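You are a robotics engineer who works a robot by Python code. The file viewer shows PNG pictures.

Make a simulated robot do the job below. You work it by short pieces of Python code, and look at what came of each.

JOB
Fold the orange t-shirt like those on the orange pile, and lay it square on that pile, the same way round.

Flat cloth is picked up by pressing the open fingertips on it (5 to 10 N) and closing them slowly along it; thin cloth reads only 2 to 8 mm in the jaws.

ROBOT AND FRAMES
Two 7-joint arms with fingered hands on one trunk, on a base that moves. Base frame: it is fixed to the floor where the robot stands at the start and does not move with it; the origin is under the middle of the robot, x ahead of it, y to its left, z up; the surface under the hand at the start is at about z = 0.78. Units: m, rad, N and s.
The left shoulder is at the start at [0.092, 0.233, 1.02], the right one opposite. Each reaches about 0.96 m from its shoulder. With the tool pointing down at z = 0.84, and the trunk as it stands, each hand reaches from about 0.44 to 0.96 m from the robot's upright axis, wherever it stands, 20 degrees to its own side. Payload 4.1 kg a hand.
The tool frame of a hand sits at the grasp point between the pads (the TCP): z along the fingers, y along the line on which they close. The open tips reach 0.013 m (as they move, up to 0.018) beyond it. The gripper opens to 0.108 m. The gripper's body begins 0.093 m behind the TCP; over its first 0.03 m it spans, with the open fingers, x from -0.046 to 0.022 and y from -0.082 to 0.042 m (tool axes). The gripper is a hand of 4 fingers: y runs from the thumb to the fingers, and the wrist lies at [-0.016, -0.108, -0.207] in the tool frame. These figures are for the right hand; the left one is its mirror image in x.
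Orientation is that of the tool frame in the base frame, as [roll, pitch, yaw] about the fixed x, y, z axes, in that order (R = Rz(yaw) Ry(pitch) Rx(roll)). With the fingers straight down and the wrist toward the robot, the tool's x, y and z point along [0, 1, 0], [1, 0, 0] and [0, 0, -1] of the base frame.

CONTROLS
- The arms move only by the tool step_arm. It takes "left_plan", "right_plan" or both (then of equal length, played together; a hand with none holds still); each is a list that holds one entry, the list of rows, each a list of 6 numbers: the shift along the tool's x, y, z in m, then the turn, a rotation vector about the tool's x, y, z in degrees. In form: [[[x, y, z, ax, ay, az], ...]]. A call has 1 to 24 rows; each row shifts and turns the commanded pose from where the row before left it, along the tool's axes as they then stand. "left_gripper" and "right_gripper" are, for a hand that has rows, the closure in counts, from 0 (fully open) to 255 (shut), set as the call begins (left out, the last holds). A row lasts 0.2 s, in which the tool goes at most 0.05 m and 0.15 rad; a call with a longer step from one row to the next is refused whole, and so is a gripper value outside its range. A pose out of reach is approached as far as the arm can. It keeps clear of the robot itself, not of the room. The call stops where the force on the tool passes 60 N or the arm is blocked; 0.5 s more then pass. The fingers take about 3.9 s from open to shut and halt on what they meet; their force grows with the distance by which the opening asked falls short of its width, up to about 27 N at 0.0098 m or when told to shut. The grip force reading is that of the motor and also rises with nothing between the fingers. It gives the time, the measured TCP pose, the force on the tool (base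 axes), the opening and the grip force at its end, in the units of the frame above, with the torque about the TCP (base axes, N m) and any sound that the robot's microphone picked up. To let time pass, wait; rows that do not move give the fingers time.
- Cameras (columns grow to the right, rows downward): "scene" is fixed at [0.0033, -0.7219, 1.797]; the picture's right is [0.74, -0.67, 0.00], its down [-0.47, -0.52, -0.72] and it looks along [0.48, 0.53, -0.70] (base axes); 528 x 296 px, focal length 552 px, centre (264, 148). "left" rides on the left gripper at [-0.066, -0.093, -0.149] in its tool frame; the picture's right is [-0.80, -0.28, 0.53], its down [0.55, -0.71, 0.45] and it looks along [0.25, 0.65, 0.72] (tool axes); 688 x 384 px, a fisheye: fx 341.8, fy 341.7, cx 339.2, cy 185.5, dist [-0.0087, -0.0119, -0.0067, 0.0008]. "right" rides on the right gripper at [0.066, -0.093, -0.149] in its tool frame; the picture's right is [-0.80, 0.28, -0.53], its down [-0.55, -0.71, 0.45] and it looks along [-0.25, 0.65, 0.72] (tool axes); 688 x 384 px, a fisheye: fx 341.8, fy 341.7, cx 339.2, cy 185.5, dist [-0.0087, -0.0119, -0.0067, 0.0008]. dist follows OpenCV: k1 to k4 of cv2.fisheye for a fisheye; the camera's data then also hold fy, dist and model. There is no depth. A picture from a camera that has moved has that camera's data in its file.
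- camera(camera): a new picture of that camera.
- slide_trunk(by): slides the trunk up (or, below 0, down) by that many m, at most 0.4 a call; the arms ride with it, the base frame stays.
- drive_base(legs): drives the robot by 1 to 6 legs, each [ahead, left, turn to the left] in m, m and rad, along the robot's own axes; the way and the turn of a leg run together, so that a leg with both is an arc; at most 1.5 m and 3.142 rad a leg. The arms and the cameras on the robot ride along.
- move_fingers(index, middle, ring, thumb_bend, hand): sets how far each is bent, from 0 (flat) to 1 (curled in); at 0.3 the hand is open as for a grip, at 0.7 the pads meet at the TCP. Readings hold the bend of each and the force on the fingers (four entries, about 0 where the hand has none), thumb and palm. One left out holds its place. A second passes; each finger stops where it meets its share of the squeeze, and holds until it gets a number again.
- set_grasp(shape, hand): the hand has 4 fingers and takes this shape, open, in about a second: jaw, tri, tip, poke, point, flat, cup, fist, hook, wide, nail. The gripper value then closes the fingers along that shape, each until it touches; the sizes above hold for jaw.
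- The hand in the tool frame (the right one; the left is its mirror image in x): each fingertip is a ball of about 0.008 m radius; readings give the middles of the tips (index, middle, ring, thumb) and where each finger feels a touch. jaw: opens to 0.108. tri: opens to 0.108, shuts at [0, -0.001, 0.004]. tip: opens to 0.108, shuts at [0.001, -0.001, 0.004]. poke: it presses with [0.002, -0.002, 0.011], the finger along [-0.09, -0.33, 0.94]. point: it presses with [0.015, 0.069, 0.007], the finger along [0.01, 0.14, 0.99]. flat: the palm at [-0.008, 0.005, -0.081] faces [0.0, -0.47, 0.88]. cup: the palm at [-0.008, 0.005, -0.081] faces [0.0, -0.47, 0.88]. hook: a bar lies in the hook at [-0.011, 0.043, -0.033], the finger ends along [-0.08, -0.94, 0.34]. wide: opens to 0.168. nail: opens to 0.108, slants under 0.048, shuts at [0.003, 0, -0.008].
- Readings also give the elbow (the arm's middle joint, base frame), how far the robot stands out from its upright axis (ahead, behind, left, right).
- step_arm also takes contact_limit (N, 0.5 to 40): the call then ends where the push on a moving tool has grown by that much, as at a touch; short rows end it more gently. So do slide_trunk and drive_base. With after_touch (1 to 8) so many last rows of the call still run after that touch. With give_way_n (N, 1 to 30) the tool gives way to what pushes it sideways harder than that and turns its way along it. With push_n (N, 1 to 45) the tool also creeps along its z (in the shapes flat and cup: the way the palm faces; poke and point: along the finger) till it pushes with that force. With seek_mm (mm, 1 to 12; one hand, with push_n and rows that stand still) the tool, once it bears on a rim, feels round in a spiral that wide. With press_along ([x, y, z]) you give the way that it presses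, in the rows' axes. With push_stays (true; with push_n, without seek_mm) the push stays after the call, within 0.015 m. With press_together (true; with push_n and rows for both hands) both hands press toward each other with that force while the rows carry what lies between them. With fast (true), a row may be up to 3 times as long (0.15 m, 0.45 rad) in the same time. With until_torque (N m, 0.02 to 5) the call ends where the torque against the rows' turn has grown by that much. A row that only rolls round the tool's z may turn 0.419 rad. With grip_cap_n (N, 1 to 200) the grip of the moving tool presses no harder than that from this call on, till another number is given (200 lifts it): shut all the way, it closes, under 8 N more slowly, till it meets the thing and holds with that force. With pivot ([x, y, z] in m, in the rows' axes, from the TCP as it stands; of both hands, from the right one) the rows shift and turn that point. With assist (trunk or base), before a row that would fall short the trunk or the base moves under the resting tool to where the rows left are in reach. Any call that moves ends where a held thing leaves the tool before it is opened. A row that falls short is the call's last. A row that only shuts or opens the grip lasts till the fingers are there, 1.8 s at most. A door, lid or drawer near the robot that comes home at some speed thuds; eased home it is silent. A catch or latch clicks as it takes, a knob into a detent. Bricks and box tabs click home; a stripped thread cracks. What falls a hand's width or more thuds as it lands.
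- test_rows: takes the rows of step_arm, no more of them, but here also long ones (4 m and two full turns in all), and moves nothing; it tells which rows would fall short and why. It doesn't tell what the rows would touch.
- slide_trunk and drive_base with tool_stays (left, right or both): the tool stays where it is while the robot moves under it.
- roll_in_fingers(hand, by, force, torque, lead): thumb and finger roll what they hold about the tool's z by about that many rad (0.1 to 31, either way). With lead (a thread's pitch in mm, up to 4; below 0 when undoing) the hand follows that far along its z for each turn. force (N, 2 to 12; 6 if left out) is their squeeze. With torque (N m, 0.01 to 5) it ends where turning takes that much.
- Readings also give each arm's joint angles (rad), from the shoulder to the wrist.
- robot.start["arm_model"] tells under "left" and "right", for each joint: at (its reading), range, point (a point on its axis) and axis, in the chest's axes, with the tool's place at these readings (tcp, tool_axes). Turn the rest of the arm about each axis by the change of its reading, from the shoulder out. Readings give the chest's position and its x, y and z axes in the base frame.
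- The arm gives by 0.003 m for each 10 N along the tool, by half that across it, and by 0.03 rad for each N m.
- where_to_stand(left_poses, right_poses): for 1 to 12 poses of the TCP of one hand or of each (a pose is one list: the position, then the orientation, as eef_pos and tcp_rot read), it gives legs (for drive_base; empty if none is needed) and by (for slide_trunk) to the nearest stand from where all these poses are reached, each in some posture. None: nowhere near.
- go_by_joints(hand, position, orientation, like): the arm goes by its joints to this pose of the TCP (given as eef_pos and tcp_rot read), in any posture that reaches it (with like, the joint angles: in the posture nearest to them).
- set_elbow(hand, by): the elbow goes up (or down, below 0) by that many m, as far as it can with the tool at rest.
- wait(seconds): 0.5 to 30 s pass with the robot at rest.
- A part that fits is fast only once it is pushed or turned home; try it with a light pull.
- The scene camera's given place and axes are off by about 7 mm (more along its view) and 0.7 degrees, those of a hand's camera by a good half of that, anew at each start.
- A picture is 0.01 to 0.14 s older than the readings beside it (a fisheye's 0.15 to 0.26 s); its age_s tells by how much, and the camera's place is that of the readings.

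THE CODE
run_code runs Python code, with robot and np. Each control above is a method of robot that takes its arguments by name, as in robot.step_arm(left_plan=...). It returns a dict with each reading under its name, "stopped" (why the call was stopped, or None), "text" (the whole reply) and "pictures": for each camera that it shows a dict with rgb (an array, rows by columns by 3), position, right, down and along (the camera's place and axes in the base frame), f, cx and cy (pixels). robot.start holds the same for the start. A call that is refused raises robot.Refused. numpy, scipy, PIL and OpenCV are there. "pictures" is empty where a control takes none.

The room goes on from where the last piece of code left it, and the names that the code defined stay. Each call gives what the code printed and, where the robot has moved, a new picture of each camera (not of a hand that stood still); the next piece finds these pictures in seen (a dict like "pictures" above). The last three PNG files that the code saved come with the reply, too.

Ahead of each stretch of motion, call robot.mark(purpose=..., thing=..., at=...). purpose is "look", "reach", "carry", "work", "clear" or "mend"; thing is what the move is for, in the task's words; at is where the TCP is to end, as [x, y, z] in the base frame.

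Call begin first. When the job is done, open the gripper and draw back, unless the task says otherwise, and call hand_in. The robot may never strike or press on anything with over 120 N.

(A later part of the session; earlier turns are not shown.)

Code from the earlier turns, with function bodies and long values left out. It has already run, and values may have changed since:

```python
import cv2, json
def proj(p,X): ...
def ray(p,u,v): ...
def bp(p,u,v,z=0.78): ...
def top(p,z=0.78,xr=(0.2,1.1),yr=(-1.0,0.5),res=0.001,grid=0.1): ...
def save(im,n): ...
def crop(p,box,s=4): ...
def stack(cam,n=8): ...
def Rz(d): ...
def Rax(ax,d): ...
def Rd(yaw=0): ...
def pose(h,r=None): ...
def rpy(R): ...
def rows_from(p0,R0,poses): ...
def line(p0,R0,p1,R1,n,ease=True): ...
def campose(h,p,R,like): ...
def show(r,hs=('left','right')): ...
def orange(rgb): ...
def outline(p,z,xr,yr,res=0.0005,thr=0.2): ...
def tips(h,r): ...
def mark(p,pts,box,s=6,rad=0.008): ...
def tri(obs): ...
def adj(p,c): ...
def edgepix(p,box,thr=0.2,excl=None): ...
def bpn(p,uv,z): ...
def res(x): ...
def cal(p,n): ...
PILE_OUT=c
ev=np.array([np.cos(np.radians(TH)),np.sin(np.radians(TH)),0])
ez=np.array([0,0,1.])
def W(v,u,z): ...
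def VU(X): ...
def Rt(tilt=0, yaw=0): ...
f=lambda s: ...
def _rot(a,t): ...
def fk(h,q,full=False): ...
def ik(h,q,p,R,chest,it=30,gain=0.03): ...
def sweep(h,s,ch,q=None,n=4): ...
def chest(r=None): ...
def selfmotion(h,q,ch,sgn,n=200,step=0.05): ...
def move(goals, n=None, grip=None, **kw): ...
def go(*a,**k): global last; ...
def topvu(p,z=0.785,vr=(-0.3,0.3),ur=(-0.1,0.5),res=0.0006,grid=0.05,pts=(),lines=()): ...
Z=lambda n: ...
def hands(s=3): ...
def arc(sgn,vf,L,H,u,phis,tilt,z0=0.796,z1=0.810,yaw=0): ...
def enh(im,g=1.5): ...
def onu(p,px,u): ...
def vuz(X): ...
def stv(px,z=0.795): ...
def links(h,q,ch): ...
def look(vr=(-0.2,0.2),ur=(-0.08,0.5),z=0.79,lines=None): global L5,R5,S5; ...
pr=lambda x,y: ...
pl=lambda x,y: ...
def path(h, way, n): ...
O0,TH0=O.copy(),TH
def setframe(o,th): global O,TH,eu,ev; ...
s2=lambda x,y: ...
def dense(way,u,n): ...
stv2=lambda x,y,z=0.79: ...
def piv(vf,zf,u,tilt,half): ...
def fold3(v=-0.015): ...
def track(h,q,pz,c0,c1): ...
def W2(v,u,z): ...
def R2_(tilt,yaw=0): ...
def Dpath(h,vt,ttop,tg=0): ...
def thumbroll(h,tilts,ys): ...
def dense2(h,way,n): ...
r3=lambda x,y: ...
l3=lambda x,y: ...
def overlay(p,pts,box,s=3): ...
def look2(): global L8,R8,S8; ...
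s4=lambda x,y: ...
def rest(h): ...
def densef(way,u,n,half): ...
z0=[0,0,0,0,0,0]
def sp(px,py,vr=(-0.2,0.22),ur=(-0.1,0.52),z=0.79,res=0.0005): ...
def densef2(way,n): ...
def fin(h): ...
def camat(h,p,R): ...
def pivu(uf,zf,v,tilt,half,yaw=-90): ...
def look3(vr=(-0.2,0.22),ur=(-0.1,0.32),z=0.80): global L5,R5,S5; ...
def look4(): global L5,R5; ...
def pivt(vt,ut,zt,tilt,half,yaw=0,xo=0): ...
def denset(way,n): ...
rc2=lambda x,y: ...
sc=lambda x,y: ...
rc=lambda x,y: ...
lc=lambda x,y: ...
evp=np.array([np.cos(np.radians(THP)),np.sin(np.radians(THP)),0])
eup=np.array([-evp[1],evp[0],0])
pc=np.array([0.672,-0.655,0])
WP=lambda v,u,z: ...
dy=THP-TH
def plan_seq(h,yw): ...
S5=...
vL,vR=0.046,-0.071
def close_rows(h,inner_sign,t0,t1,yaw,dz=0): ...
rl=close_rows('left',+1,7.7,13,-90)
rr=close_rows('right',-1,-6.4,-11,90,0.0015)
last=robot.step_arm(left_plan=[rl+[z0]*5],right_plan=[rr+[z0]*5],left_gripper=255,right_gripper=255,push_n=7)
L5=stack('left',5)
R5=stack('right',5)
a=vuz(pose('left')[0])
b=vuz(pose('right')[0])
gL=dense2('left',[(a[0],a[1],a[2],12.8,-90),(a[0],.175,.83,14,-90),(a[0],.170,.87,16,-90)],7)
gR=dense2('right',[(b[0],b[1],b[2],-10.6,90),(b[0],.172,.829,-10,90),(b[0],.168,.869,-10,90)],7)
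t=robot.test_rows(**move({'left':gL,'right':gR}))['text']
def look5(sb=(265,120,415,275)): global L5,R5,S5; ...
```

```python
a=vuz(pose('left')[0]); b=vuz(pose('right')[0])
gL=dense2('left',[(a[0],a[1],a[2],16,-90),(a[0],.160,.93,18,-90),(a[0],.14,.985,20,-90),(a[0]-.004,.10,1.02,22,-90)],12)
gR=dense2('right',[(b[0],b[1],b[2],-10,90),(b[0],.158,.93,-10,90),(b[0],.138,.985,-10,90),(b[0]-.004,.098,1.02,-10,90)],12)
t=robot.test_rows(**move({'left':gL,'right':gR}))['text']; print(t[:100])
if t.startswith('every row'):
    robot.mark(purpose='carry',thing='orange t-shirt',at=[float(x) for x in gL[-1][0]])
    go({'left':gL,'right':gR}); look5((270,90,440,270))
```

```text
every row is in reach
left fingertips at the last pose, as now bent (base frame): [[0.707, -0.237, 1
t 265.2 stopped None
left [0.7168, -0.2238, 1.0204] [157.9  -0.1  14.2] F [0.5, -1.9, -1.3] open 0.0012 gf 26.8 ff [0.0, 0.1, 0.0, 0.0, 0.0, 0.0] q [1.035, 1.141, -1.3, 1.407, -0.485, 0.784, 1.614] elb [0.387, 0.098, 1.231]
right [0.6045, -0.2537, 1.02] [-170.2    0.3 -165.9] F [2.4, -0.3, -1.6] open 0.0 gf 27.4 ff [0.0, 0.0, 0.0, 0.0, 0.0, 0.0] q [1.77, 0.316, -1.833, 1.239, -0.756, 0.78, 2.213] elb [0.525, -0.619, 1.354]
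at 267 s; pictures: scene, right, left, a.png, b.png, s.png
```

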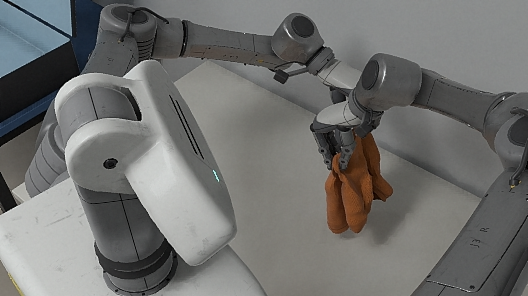

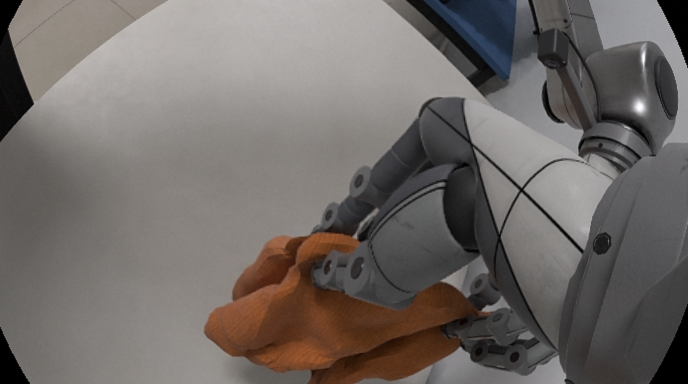

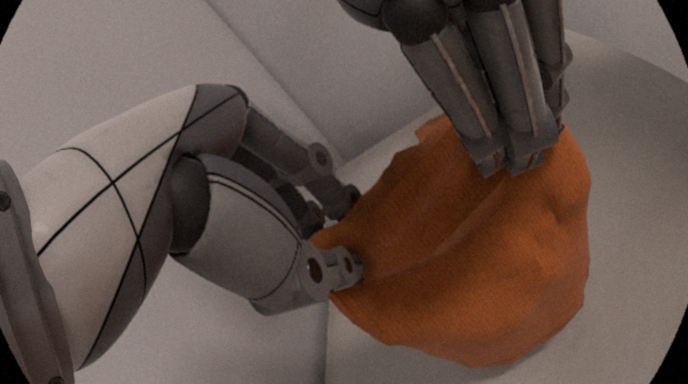

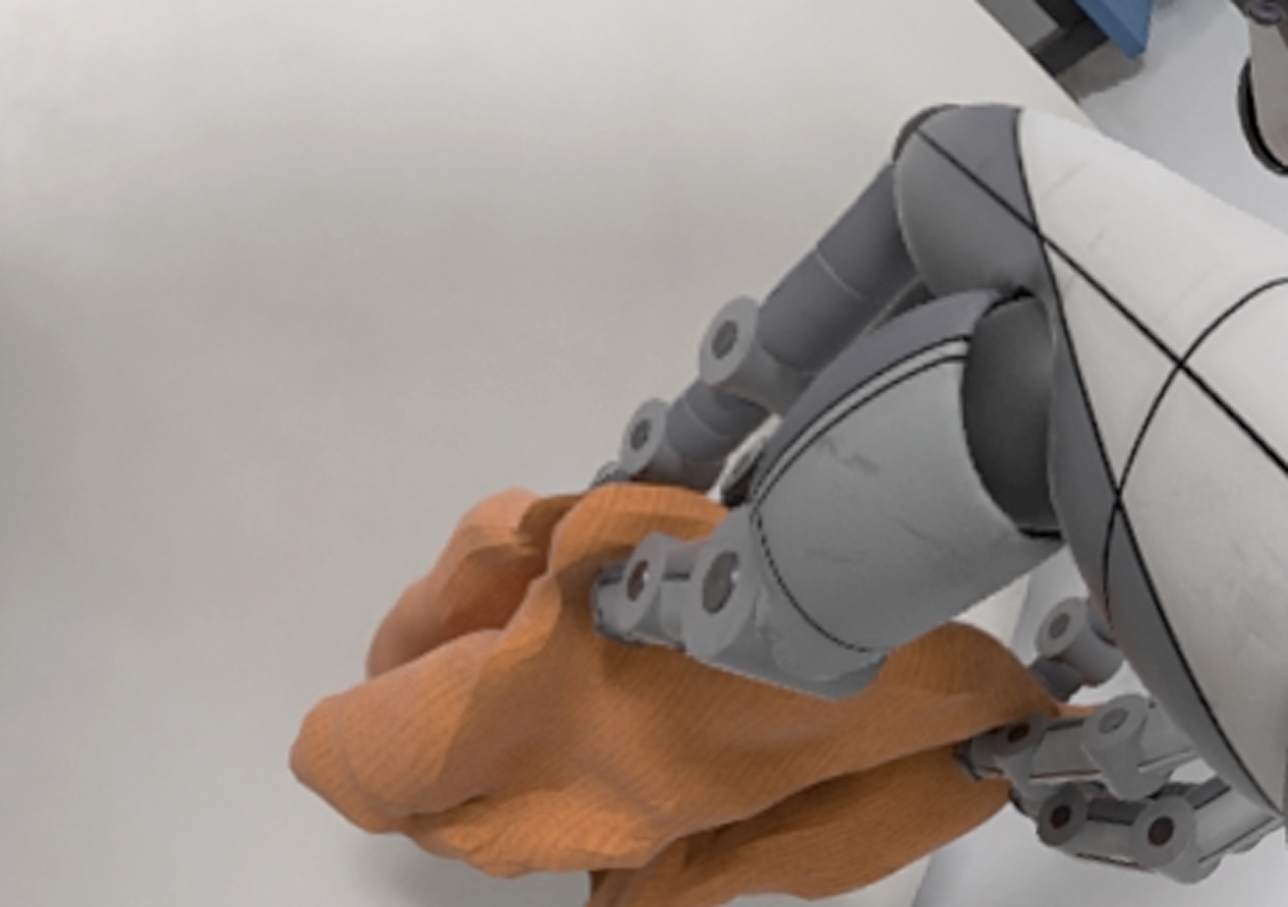

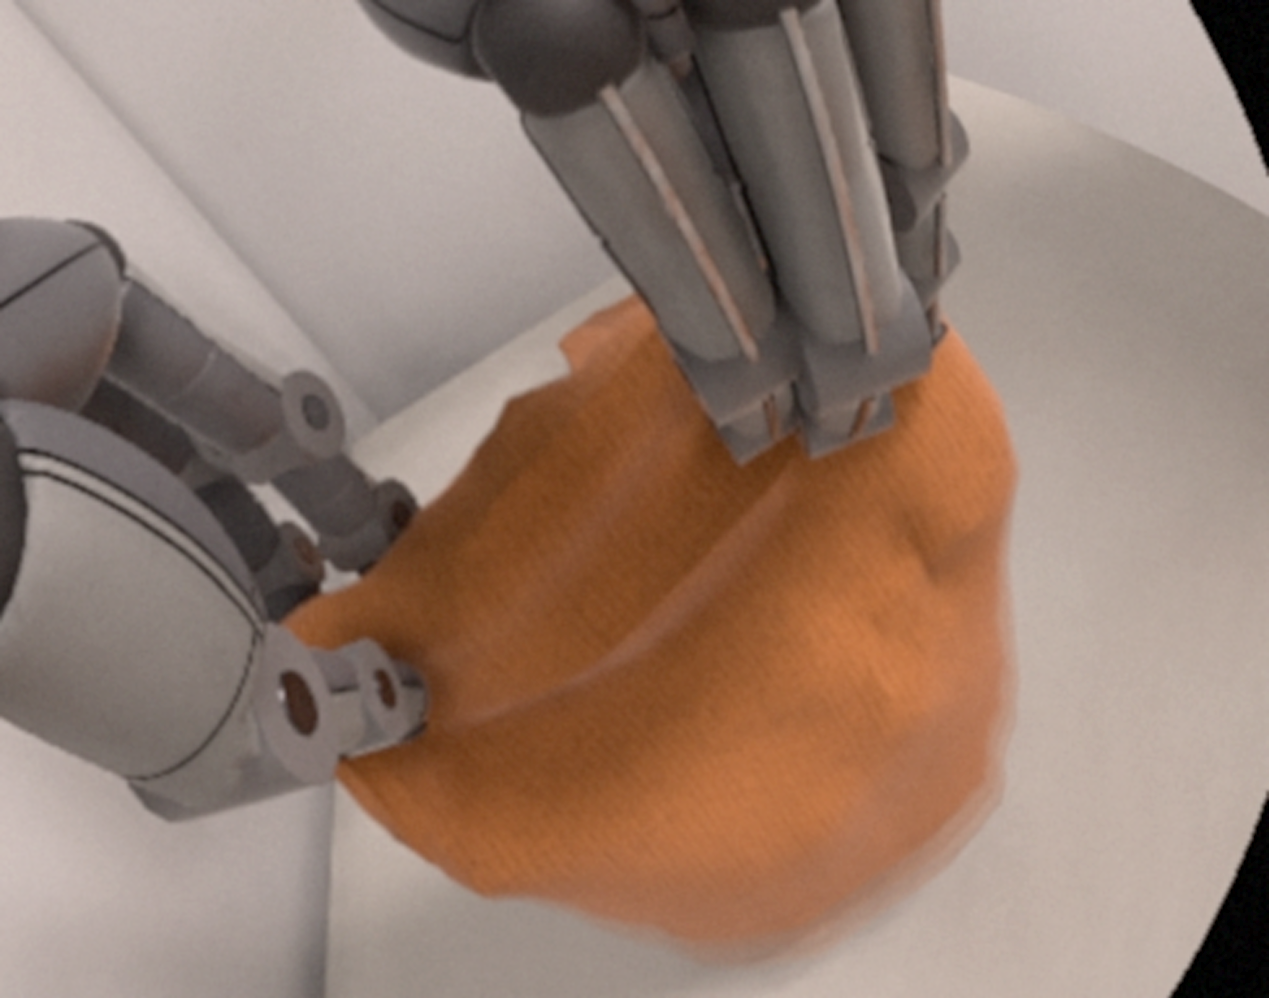

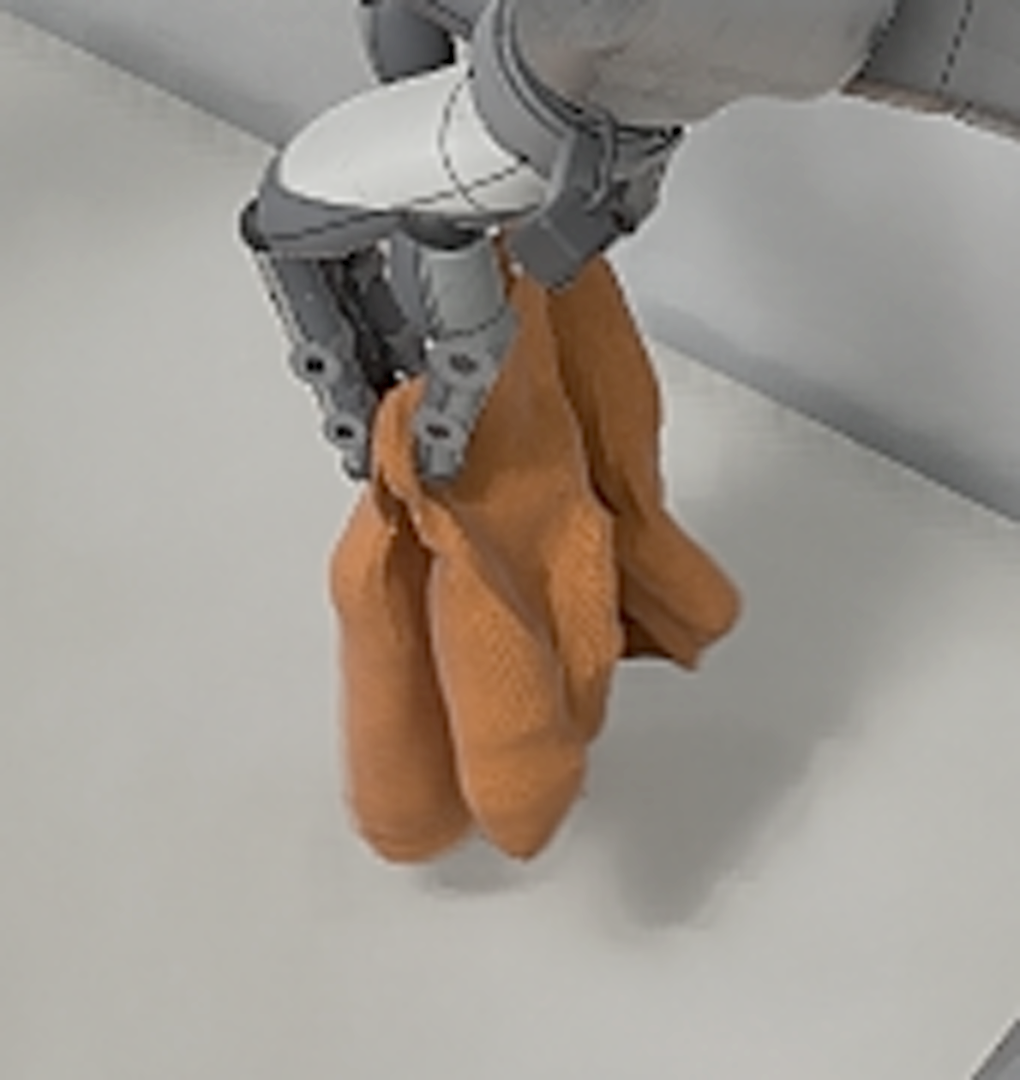

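```python
S5=stack('scene',12); Sc=cal(S5,'scene'); sc=lambda x,y:(270+x/6-.5,90+y/6-.5)
def onv(p,px,v):
    d=ray(p,*px); c=np.array(p['position']); t=(v-VU(c)[0])/(d@ev); return vuz(c+t*d).round(3)
for n,px,vs in [('hem near',(410,862),(-.10,-.085,-.07)),('shoulder near',(525,857),(-.10,-.085,-.07)),('far tip',(695,668),(.03,.045,.06)),('far shoulder',(740,610),(.05,.065,.08))]:
    print(n,[onv(Sc,sc(*px),v).tolist() for v in vs])
print(vuz(pose('left')[0]),vuz(pose('right')[0]))
L5=stack('left',6); R5=stack('right',6)
r=tri([(Sc,sc(525,857)),(R5,(100+295/2.8,60+760/2.8))]); print(vuz(r[0]),r[1])
save(enh(crop(S5,(300,130,420,250),8)),'s.png'); save(enh(crop(L5,(280,60,688,384),3)),'b.png')
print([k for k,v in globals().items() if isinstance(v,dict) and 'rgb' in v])
```

```text
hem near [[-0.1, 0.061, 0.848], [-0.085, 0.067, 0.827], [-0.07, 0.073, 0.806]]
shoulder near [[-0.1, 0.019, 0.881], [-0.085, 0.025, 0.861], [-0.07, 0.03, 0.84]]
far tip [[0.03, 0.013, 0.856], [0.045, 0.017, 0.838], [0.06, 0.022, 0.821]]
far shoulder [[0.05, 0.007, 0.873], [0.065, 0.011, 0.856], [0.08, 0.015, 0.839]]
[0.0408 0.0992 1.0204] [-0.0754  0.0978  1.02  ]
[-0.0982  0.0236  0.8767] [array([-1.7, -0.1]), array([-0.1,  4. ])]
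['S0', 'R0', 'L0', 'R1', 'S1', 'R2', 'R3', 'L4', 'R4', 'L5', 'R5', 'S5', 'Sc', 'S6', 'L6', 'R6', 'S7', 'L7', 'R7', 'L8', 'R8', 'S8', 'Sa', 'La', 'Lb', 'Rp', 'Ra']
at 267 s; pictures: s.png, b.png
```

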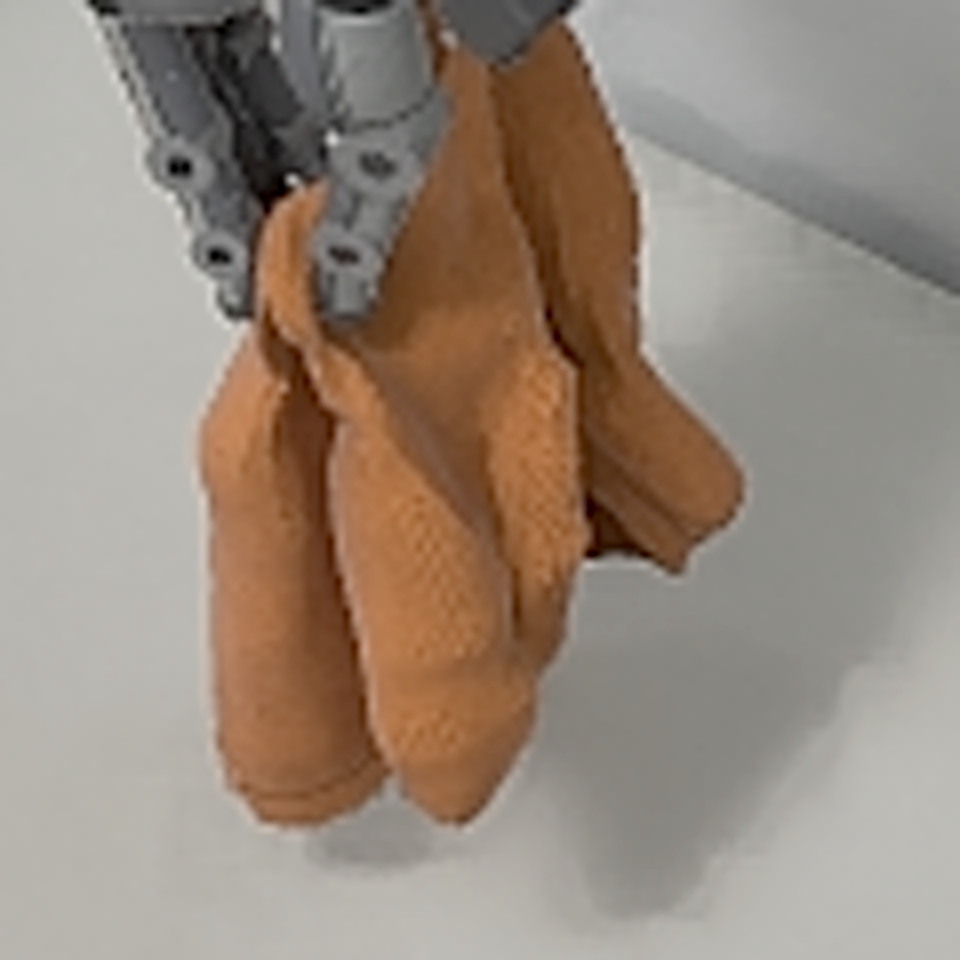

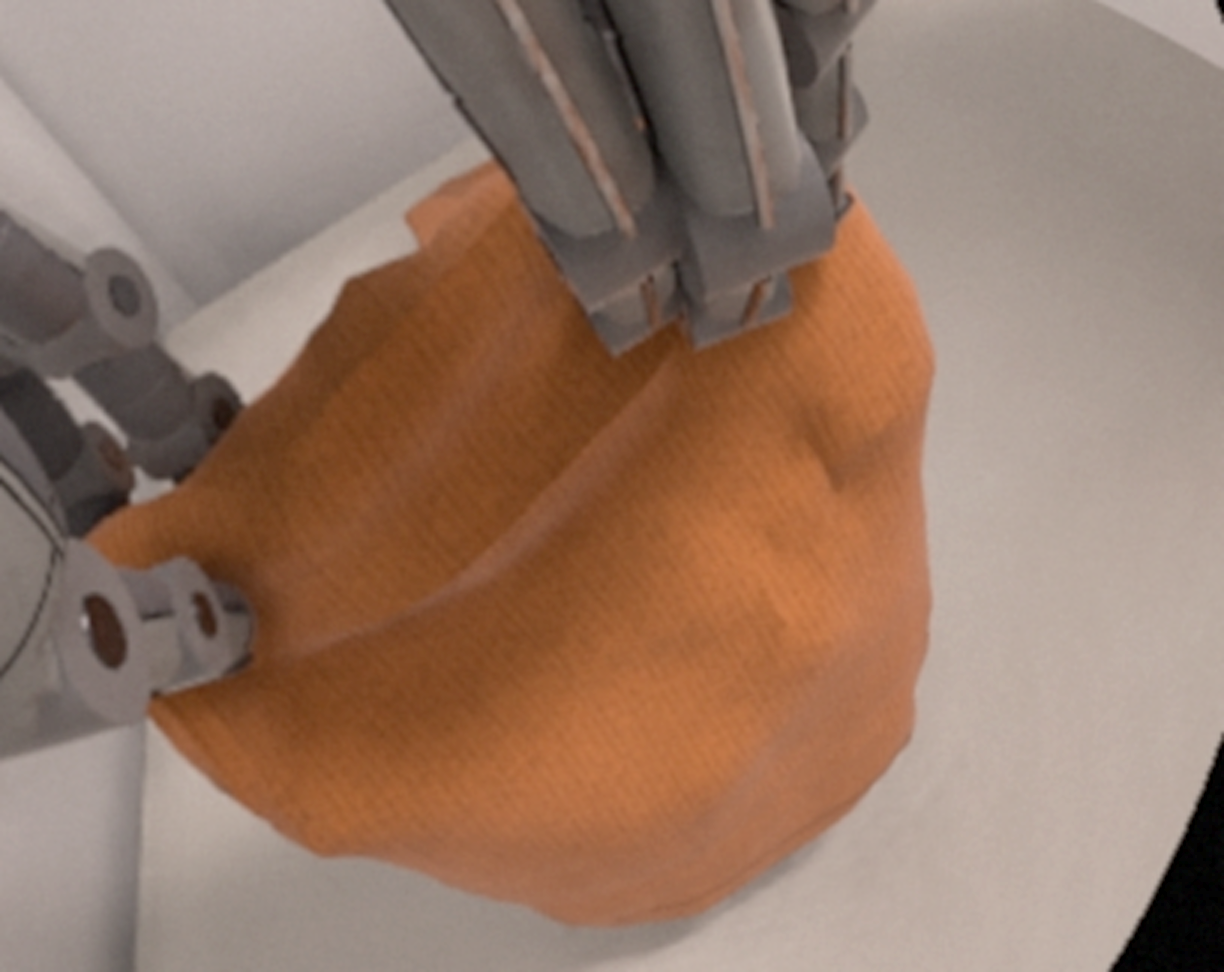

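```python
def topp(p,z=0.80,vr=(-0.14,0.14),ur=(-0.16,0.16),res=0.0005,grid=0.02,outl=False):
    vs=np.arange(vr[1],vr[0],-res); us=np.arange(ur[1],ur[0],-res); U,V=np.meshgrid(us,vs)
    X=WP(0,0,z)+V[...,None]*evp+U[...,None]*eup; uv=proj(p,X).astype(np.float32)
    im=enh(cv2.remap(np.ascontiguousarray(p['rgb']),uv[...,0],uv[...,1],cv2.INTER_CUBIC)); im=np.ascontiguousarray(im); ov=im.copy()
    px=lambda v,u:(int(round((ur[1]-u)/res)),int(round((vr[1]-v)/res)))
    for v in np.arange(np.ceil(vr[0]/grid)*grid,vr[1],grid):
        r=px(v,0)[1]; cv2.line(ov,(0,r),(im.shape[1],r),(0,255,255),1); cv2.putText(im,'%.2f'%v,(2,r-2),0,0.35,(255,255,0),1)
    for u in np.arange(np.ceil(ur[0]/grid)*grid,ur[1],grid):
        c=px(0,u)[0]; cv2.line(ov,(c,0),(c,im.shape[0]),(0,255,255),1); cv2.putText(im,'%.2f'%u,(c+2,12),0,0.35,(255,255,0),1)
    im=cv2.addWeighted(im,0.85,ov,0.15,0)
    if outl:
        q=VP(np.array(PILE_OUT)); cv2.polylines(im,[np.array([px(*a) for a in q],np.int32)],True,(255,0,255),1)
    return im
def VP(X): d=np.asarray(X)[...,:2]-pc[:2]; return np.stack([d@evp[:2],d@eup[:2]],-1)
ims=[]
for k in ['R0','R1','R2','R3','R4','R6','R7','R8','L6','L7','S0']:
    p=globals()[k]; c=proj(p,WP(0,0,.8)); print(k,np.round(c),np.round(p['position'],2))
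    if 0<c[0]<p['rgb'].shape[1] and 0<c[1]<p['rgb'].shape[0]+40:
        im=topp(cal(p,'scene') if k[0]=='S' else p); cv2.putText(im,k,(20,40),0,0.8,(255,0,0),2); ims.append(im)
print(len(ims))
while len(ims)%3: ims.append(ims[0]*0)
save(np.vstack([np.hstack(ims[i:i+3]) for i in range(0,min(len(ims),6),3)]),'s.png')
```

```text
R0 [371. 284.] [ 0.41 -0.38  1.25]
R1 [178. 222.] [ 0.54 -0.63  1.13]
R2 [161. 279.] [ 0.54 -0.63  1.4 ]
R3 [460. 452.] [ 0.6  -0.26  1.11]
R4 [550. 449.] [ 0.6  -0.26  0.97]
R6 [400. 430.] [ 0.44 -0.58  1.07]
R7 [527. 268.] [ 0.35 -0.25  0.9 ]
R8 [412. 403.] [ 0.43 -0.28  1.2 ]
L6 [222.  42.] [0.48 0.14 1.02]
L7 [ 563. -106.] [ 0.45 -0.07  0.94]
S0 [501. 341.] [ 0.   -0.72  1.8 ]
6
at 267 s; pictures: s.png
```

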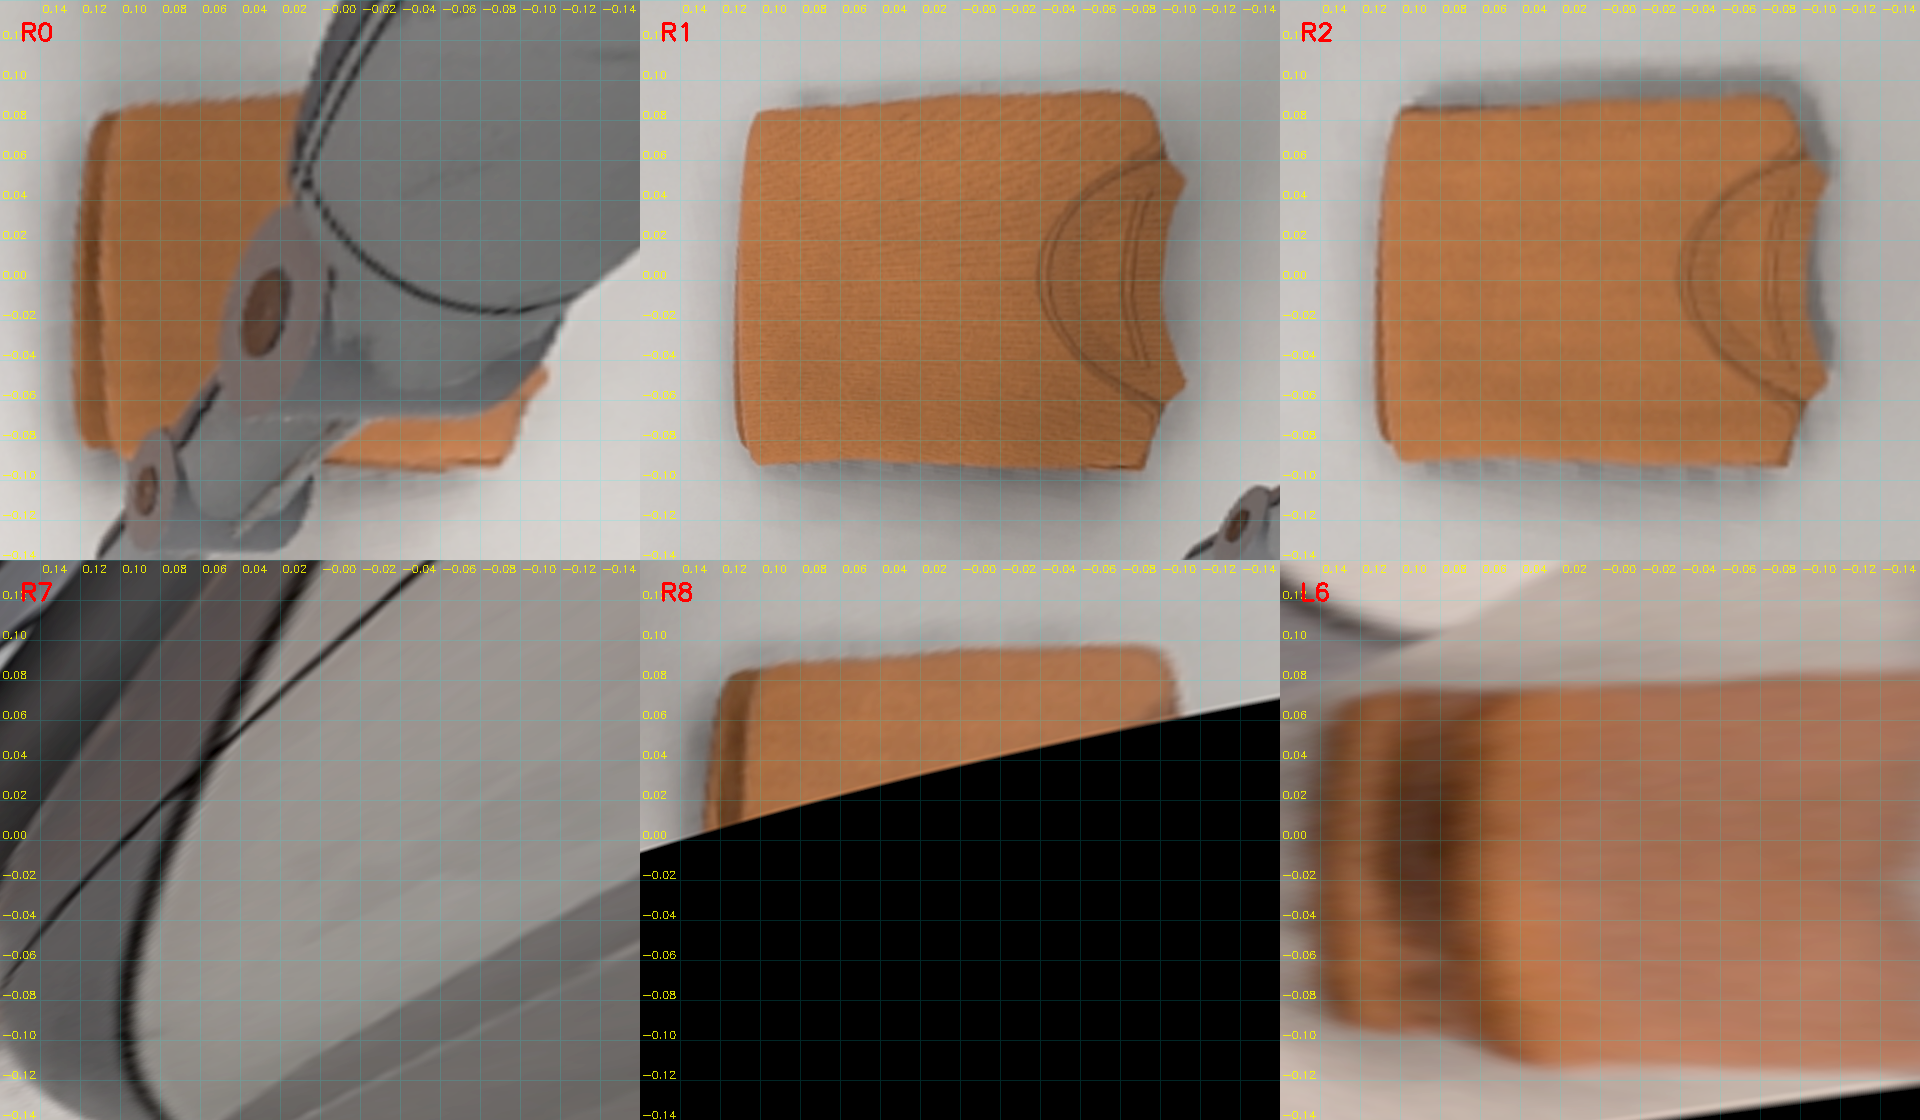

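```python
vpL,vpR=0.054,-0.062
gL=path('left',[(WP(vpL+.035,.13,1.025),Rt(26,-92)),(WP(vpL,-.118,1.012),Rt(30,-90+dy))],22)
gR=path('right',[(WP(vpR+.035,.13,1.025),Rt(-11,88)),(WP(vpR,-.118,1.012),Rt(-12,90+dy))],22)
# same timing for both hands
def carry(n=22):
    pl_,Rl=pose('left'); pr_,Rr=pose('right'); A=line(pl_,Rl,WP(vpL,-.118,1.012),Rt(30,-90+dy),n); B=line(pr_,Rr,WP(vpR,-.118,1.012),Rt(-12,90+dy),n); return A,B
gL,gR=carry()
print([round(float(np.linalg.norm(a[0]-b[0])),4) for a,b in zip(gL,gR)][::3],[round(float(np.linalg.norm(a[0]-b[0])),3) for a,b in zip(gL[1:],gL[:-1])])
t=robot.test_rows(**move({'left':gL,'right':gR}))['text']; print(t[:700])
```

```text
[0.1162, 0.1161, 0.1161, 0.116, 0.116, 0.116, 0.116, 0.116] [0.017, 0.02, 0.022, 0.024, 0.026, 0.028, 0.029, 0.03, 0.03, 0.031, 0.031, 0.03, 0.03, 0.029, 0.028, 0.026, 0.024, 0.022, 0.02, 0.017, 0.014]
every row is in reach
left fingertips at the last pose, as now bent (base frame): [[0.732, -0.772, 1.01], [0.756, -0.77, 1.01], [0.773, -0.76, 1.01], [0.742, -0.754, 1.002]]
right fingertips at the last pose, as now bent (base frame): [[0.623, -0.781, 1.006], [0.646, -0.777, 1.006], [0.66, -0.776, 1.012], [0.635, -0.797, 1.011]]
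at 267 s; pictures: scene
```

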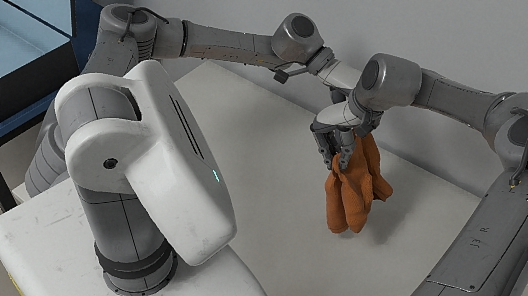

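```python
e0=np.array([np.cos(np.radians(TH0)),np.sin(np.radians(TH0)),0]); u0=np.array([-e0[1],e0[0],0]); O0_=np.array([O0[0],O0[1],0])
for px in [(215,3),(280,78),(343,158)]:
    d=ray(L5,*px); c=np.array(L5['position']); t=(0.37-(c-O0_)@e0)/(d@e0); X=c+t*d; print(X.round(2),'u',round(float((X-O0_)@u0),2))
ch=chest()
for h,g in (('left',gL),('right',gR)):
    for e,m,q,el in sweep(h,[pose(h),g[10],g[-1]],ch,np.array(last[h+'_joint angles']),n=8)[1:]:
        print(h,round(m,2),{k:tuple(float(x) for x in np.round(v,2)) for k,v in links(h,q,ch).items() if k!='ax6'})
save(enh(cv2.resize(L5['rgb'],None,fx=2,fy=2)),'b.png')
```

```text
[ 1.05 -0.99  1.34] u -0.7
[ 1.05 -0.99  1.04] u -0.7
[ 1.04 -0.96  0.74] u -0.67
left 1.08 {'j6': (0.71, -0.31, 1.15), 'fore': (0.72, -0.27, 1.1), 'j5': (0.58, -0.11, 1.17), 'elb': (0.5, -0.05, 1.2)}
left 0.35 {'j6': (0.73, -0.56, 1.14), 'fore': (0.73, -0.54, 1.08), 'j5': (0.58, -0.38, 1.14), 'elb': (0.49, -0.33, 1.18)}
right 0.83 {'j6': (0.65, -0.58, 1.24), 'fore': (0.69, -0.62, 1.21), 'j5': (0.57, -0.79, 1.31), 'elb': (0.48, -0.85, 1.34)}
right 0.84 {'j6': (0.66, -0.84, 1.24), 'fore': (0.67, -0.9, 1.21), 'j5': (0.47, -0.97, 1.29), 'elb': (0.37, -0.98, 1.32)}
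at 267 s; pictures: b.png
```

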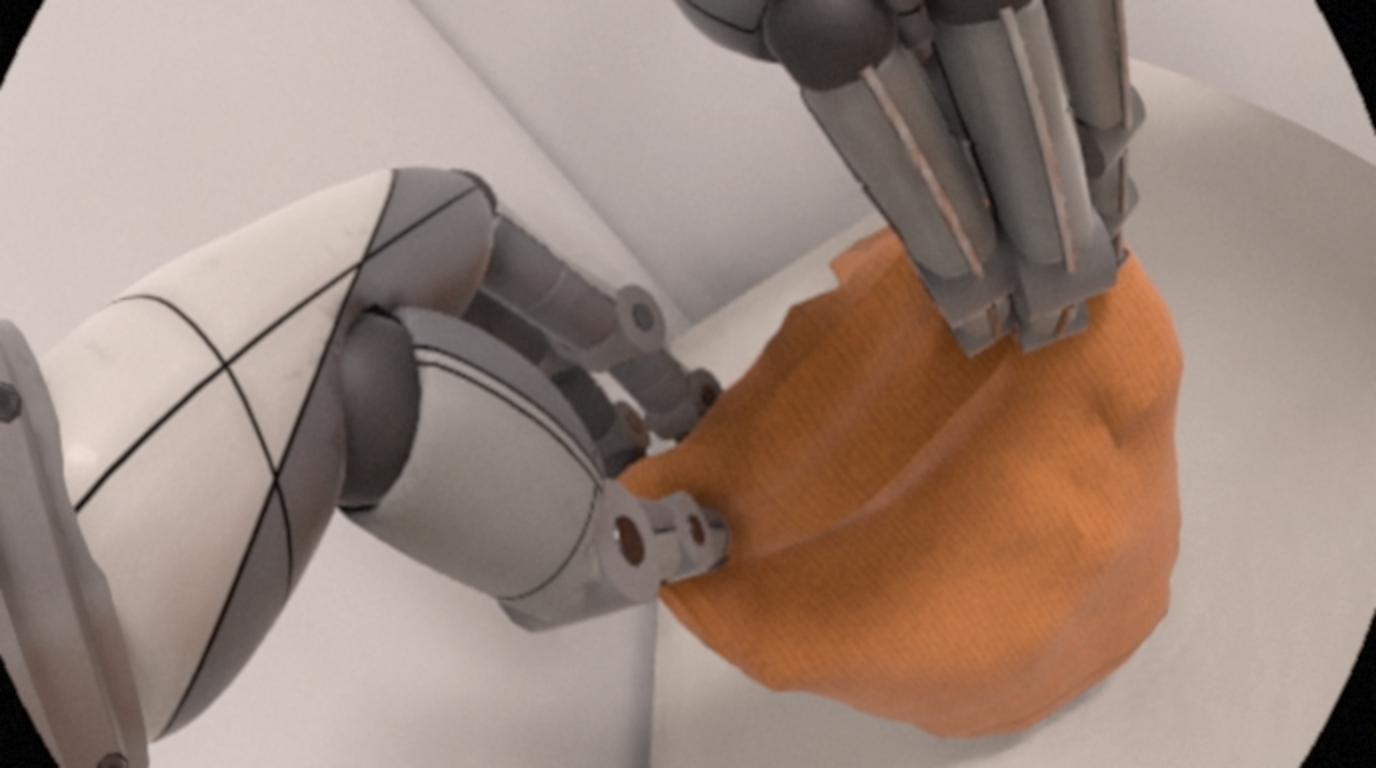

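```python
ims=[]
for k in ['R0','R1','R2','L8','L6','La']:
    p=globals()[k]; im=np.ascontiguousarray(enh(p['rgb'])).copy()
    for z in np.arange(0.0,1.8,0.05):
        c=proj(p,np.array([1.05,-0.99,z]))
        if np.all(np.isfinite(c)) and abs(c).max()<2000: cv2.circle(im,(int(c[0]),int(c[1])),1,(255,0,0),-1)
    cv2.putText(im,k,(60,30),0,0.8,(255,0,0),2); ims.append(im)
save(np.vstack([np.hstack(ims[i:i+2]) for i in (0,2,4)]),'s.png')
```

```text
at 267 s; pictures: s.png
```

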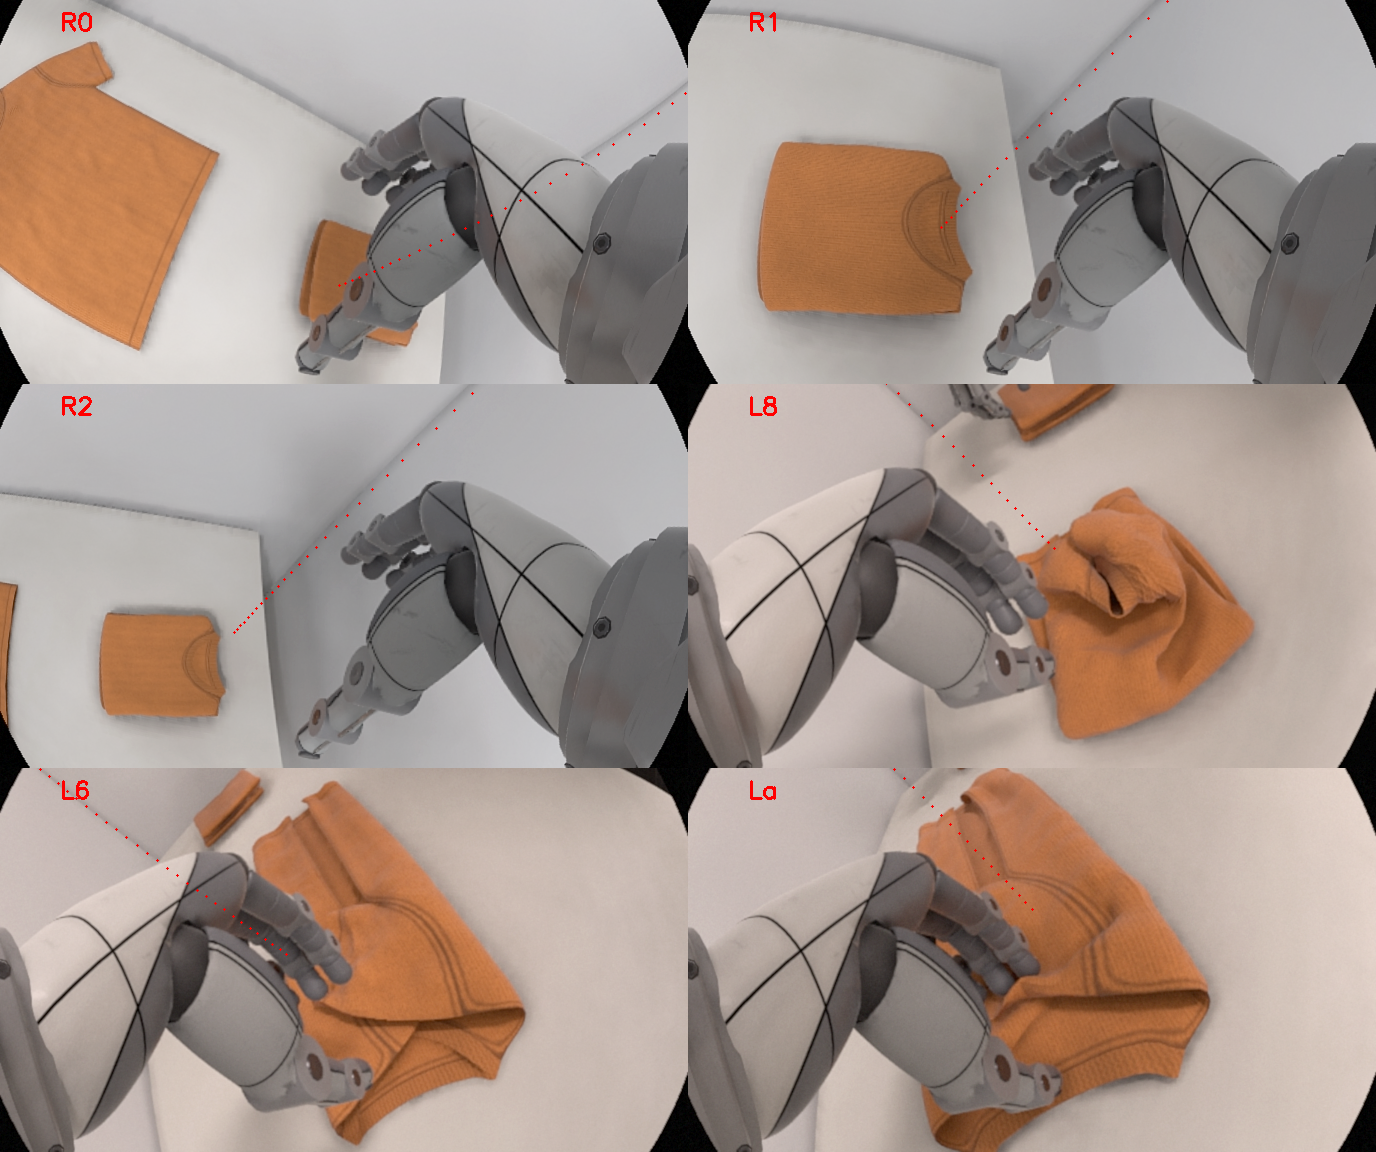

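```python
import inspect
S6=stack('scene',6); L6=stack('left',3); R6=stack('right',3)
save(enh(crop(S6,(0,0,528,296),2.5)),'s.png'); save(enh(crop(L6,(0,0,688,384),1.8)),'a.png'); save(enh(crop(R6,(0,0,688,384),1.8)),'b.png')
gL,gR=carry()
print(len(gL), gL[-1][0], gR[-1][0], gL[10][0], gR[10][0])
```

```text
22 [ 0.7466 -0.7612  1.012 ] [ 0.6325 -0.7823  1.012 ] [ 0.7317 -0.4925  1.0162] [ 0.6185 -0.518   1.016 ]
at 267 s; pictures: s.png, a.png, b.png
```

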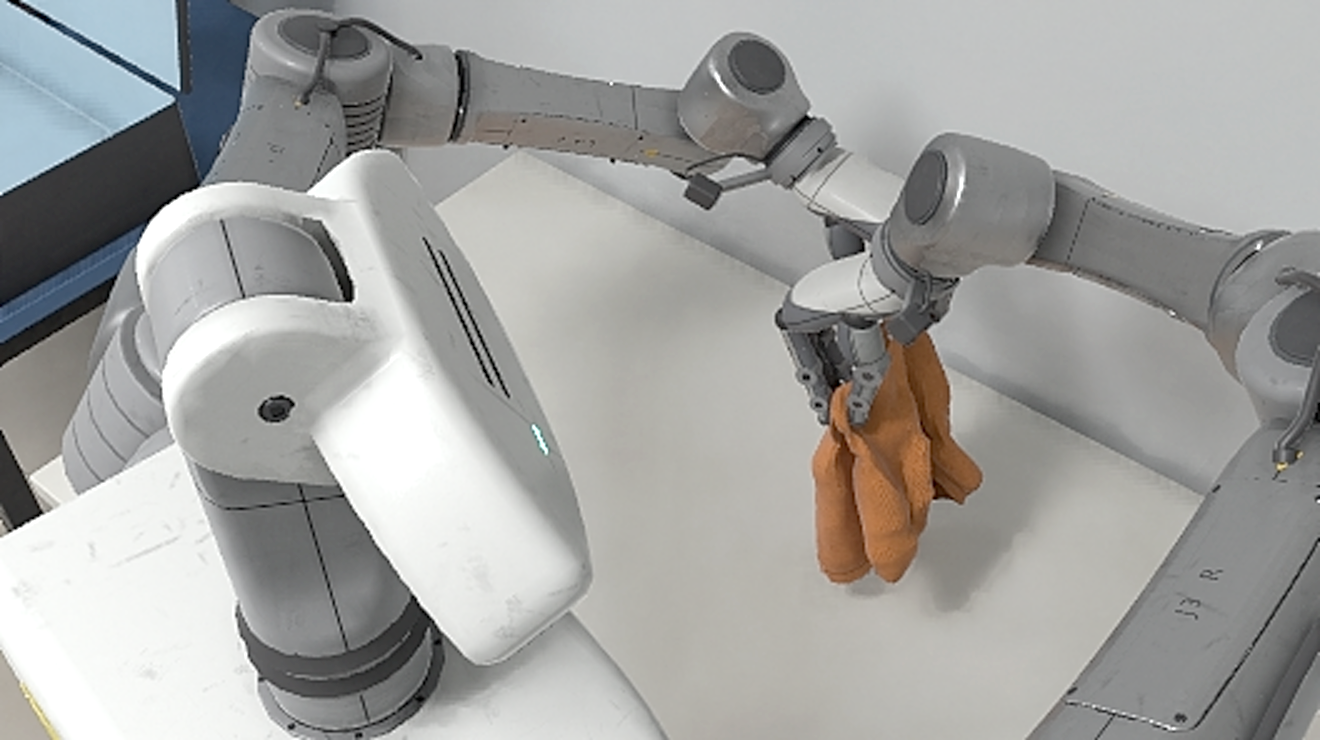

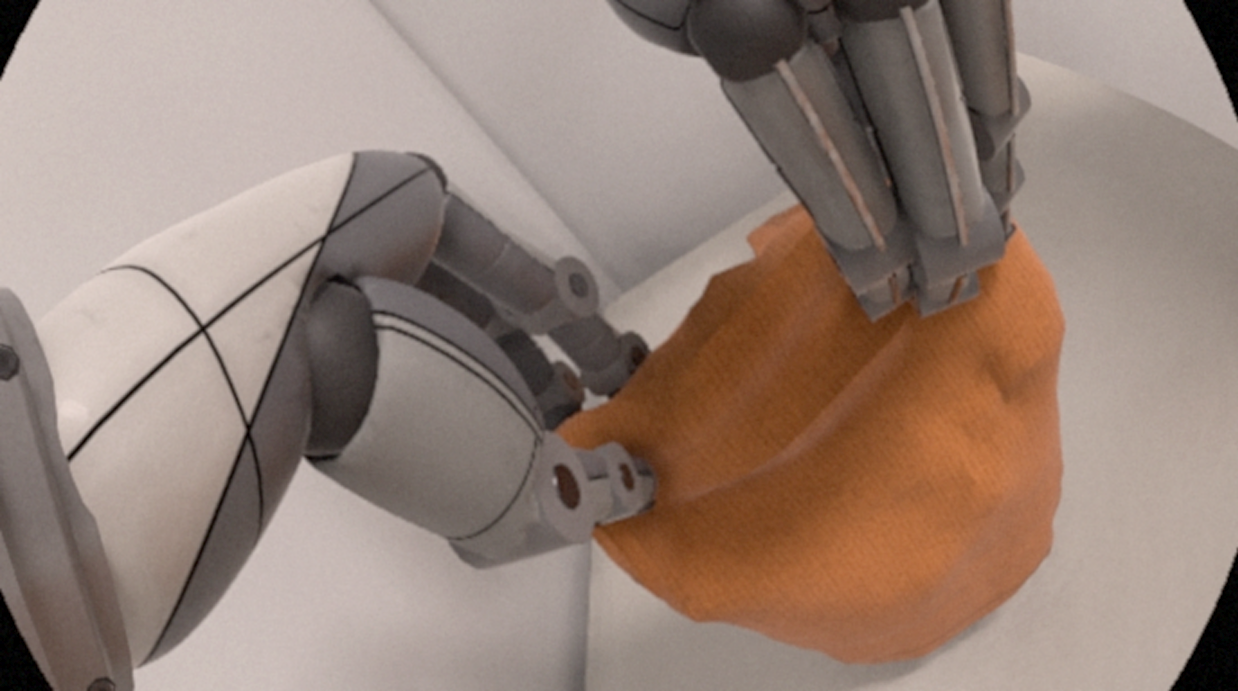

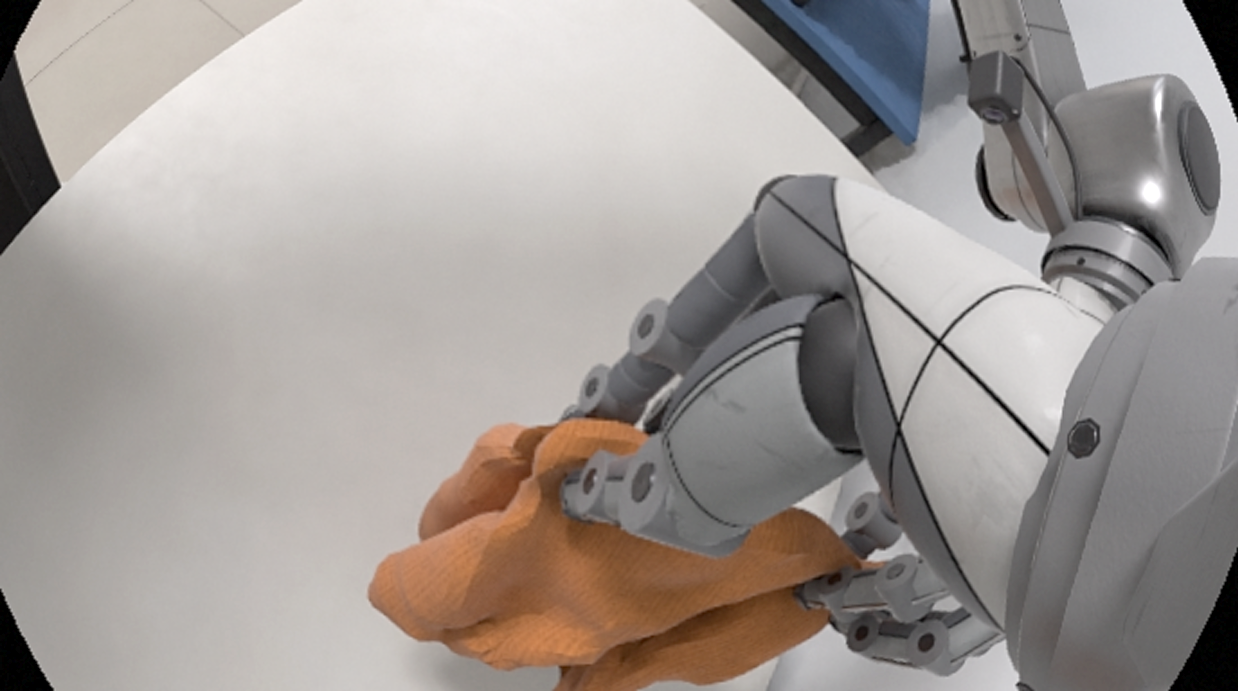

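```python
gL,gR=carry()
k=16
print(VP(gL[k-1][0]),VP(gR[k-1][0]))
robot.mark(purpose='carry',thing='folded orange t-shirt to the orange pile',at=[float(x) for x in gR[-1][0]])
go({'left':gL[:k],'right':gR[:k]})
ch=chest(); print(links('right',last['right_joint angles'],ch))
S6=stack('scene',6); L6=stack('left',3); R6=stack('right',3)
save(enh(crop(S6,(0,0,528,296),2.5)),'s.png'); save(enh(crop(L6,(0,0,688,384),1.8)),'a.png'); save(enh(crop(R6,(0,0,688,384),1.8)),'b.png')
```

```text
[0.0696 0.0035] [-0.0463  0.0015]
t 271.3 stopped None
left [0.7382, -0.6398, 1.0109] [152.1  -0.2  11.1] F [1.6, -0.9, -1.6] open 0.0011 gf 26.5 ff [0.1, 0.1, 0.0, 0.0, 0.1, 0.0] q [1.306, 0.36, -1.468, 1.066, -0.515, 0.4, 1.824] elb [0.518, -0.176, 1.191]
right [0.6262, -0.6626, 1.0137] [-168.2   -0.1 -168.7] F [2.1, -1.1, -0.7] open 0.0 gf 27.6 ff [0.0, 0.0, 0.0, 0.0, 0.0, 0.0] q [1.566, 1.173, -1.861, 1.613, -0.848, 0.939, 1.756] elb [0.418, -0.929, 1.363]
{'j6': array([ 0.6511, -0.7207,  1.2415]), 'fore': array([ 0.6744, -0.7753,  1.2144]), 'j5': array([ 0.5164, -0.8951,  1.3196]), 'elb': array([ 0.4208, -0.9292,  1.3627]), 'ax6': array([-0.357 ,  0.8361,  0.4165])}
at 272 s; pictures: scene, right, left, s.png, a.png, b.png
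```

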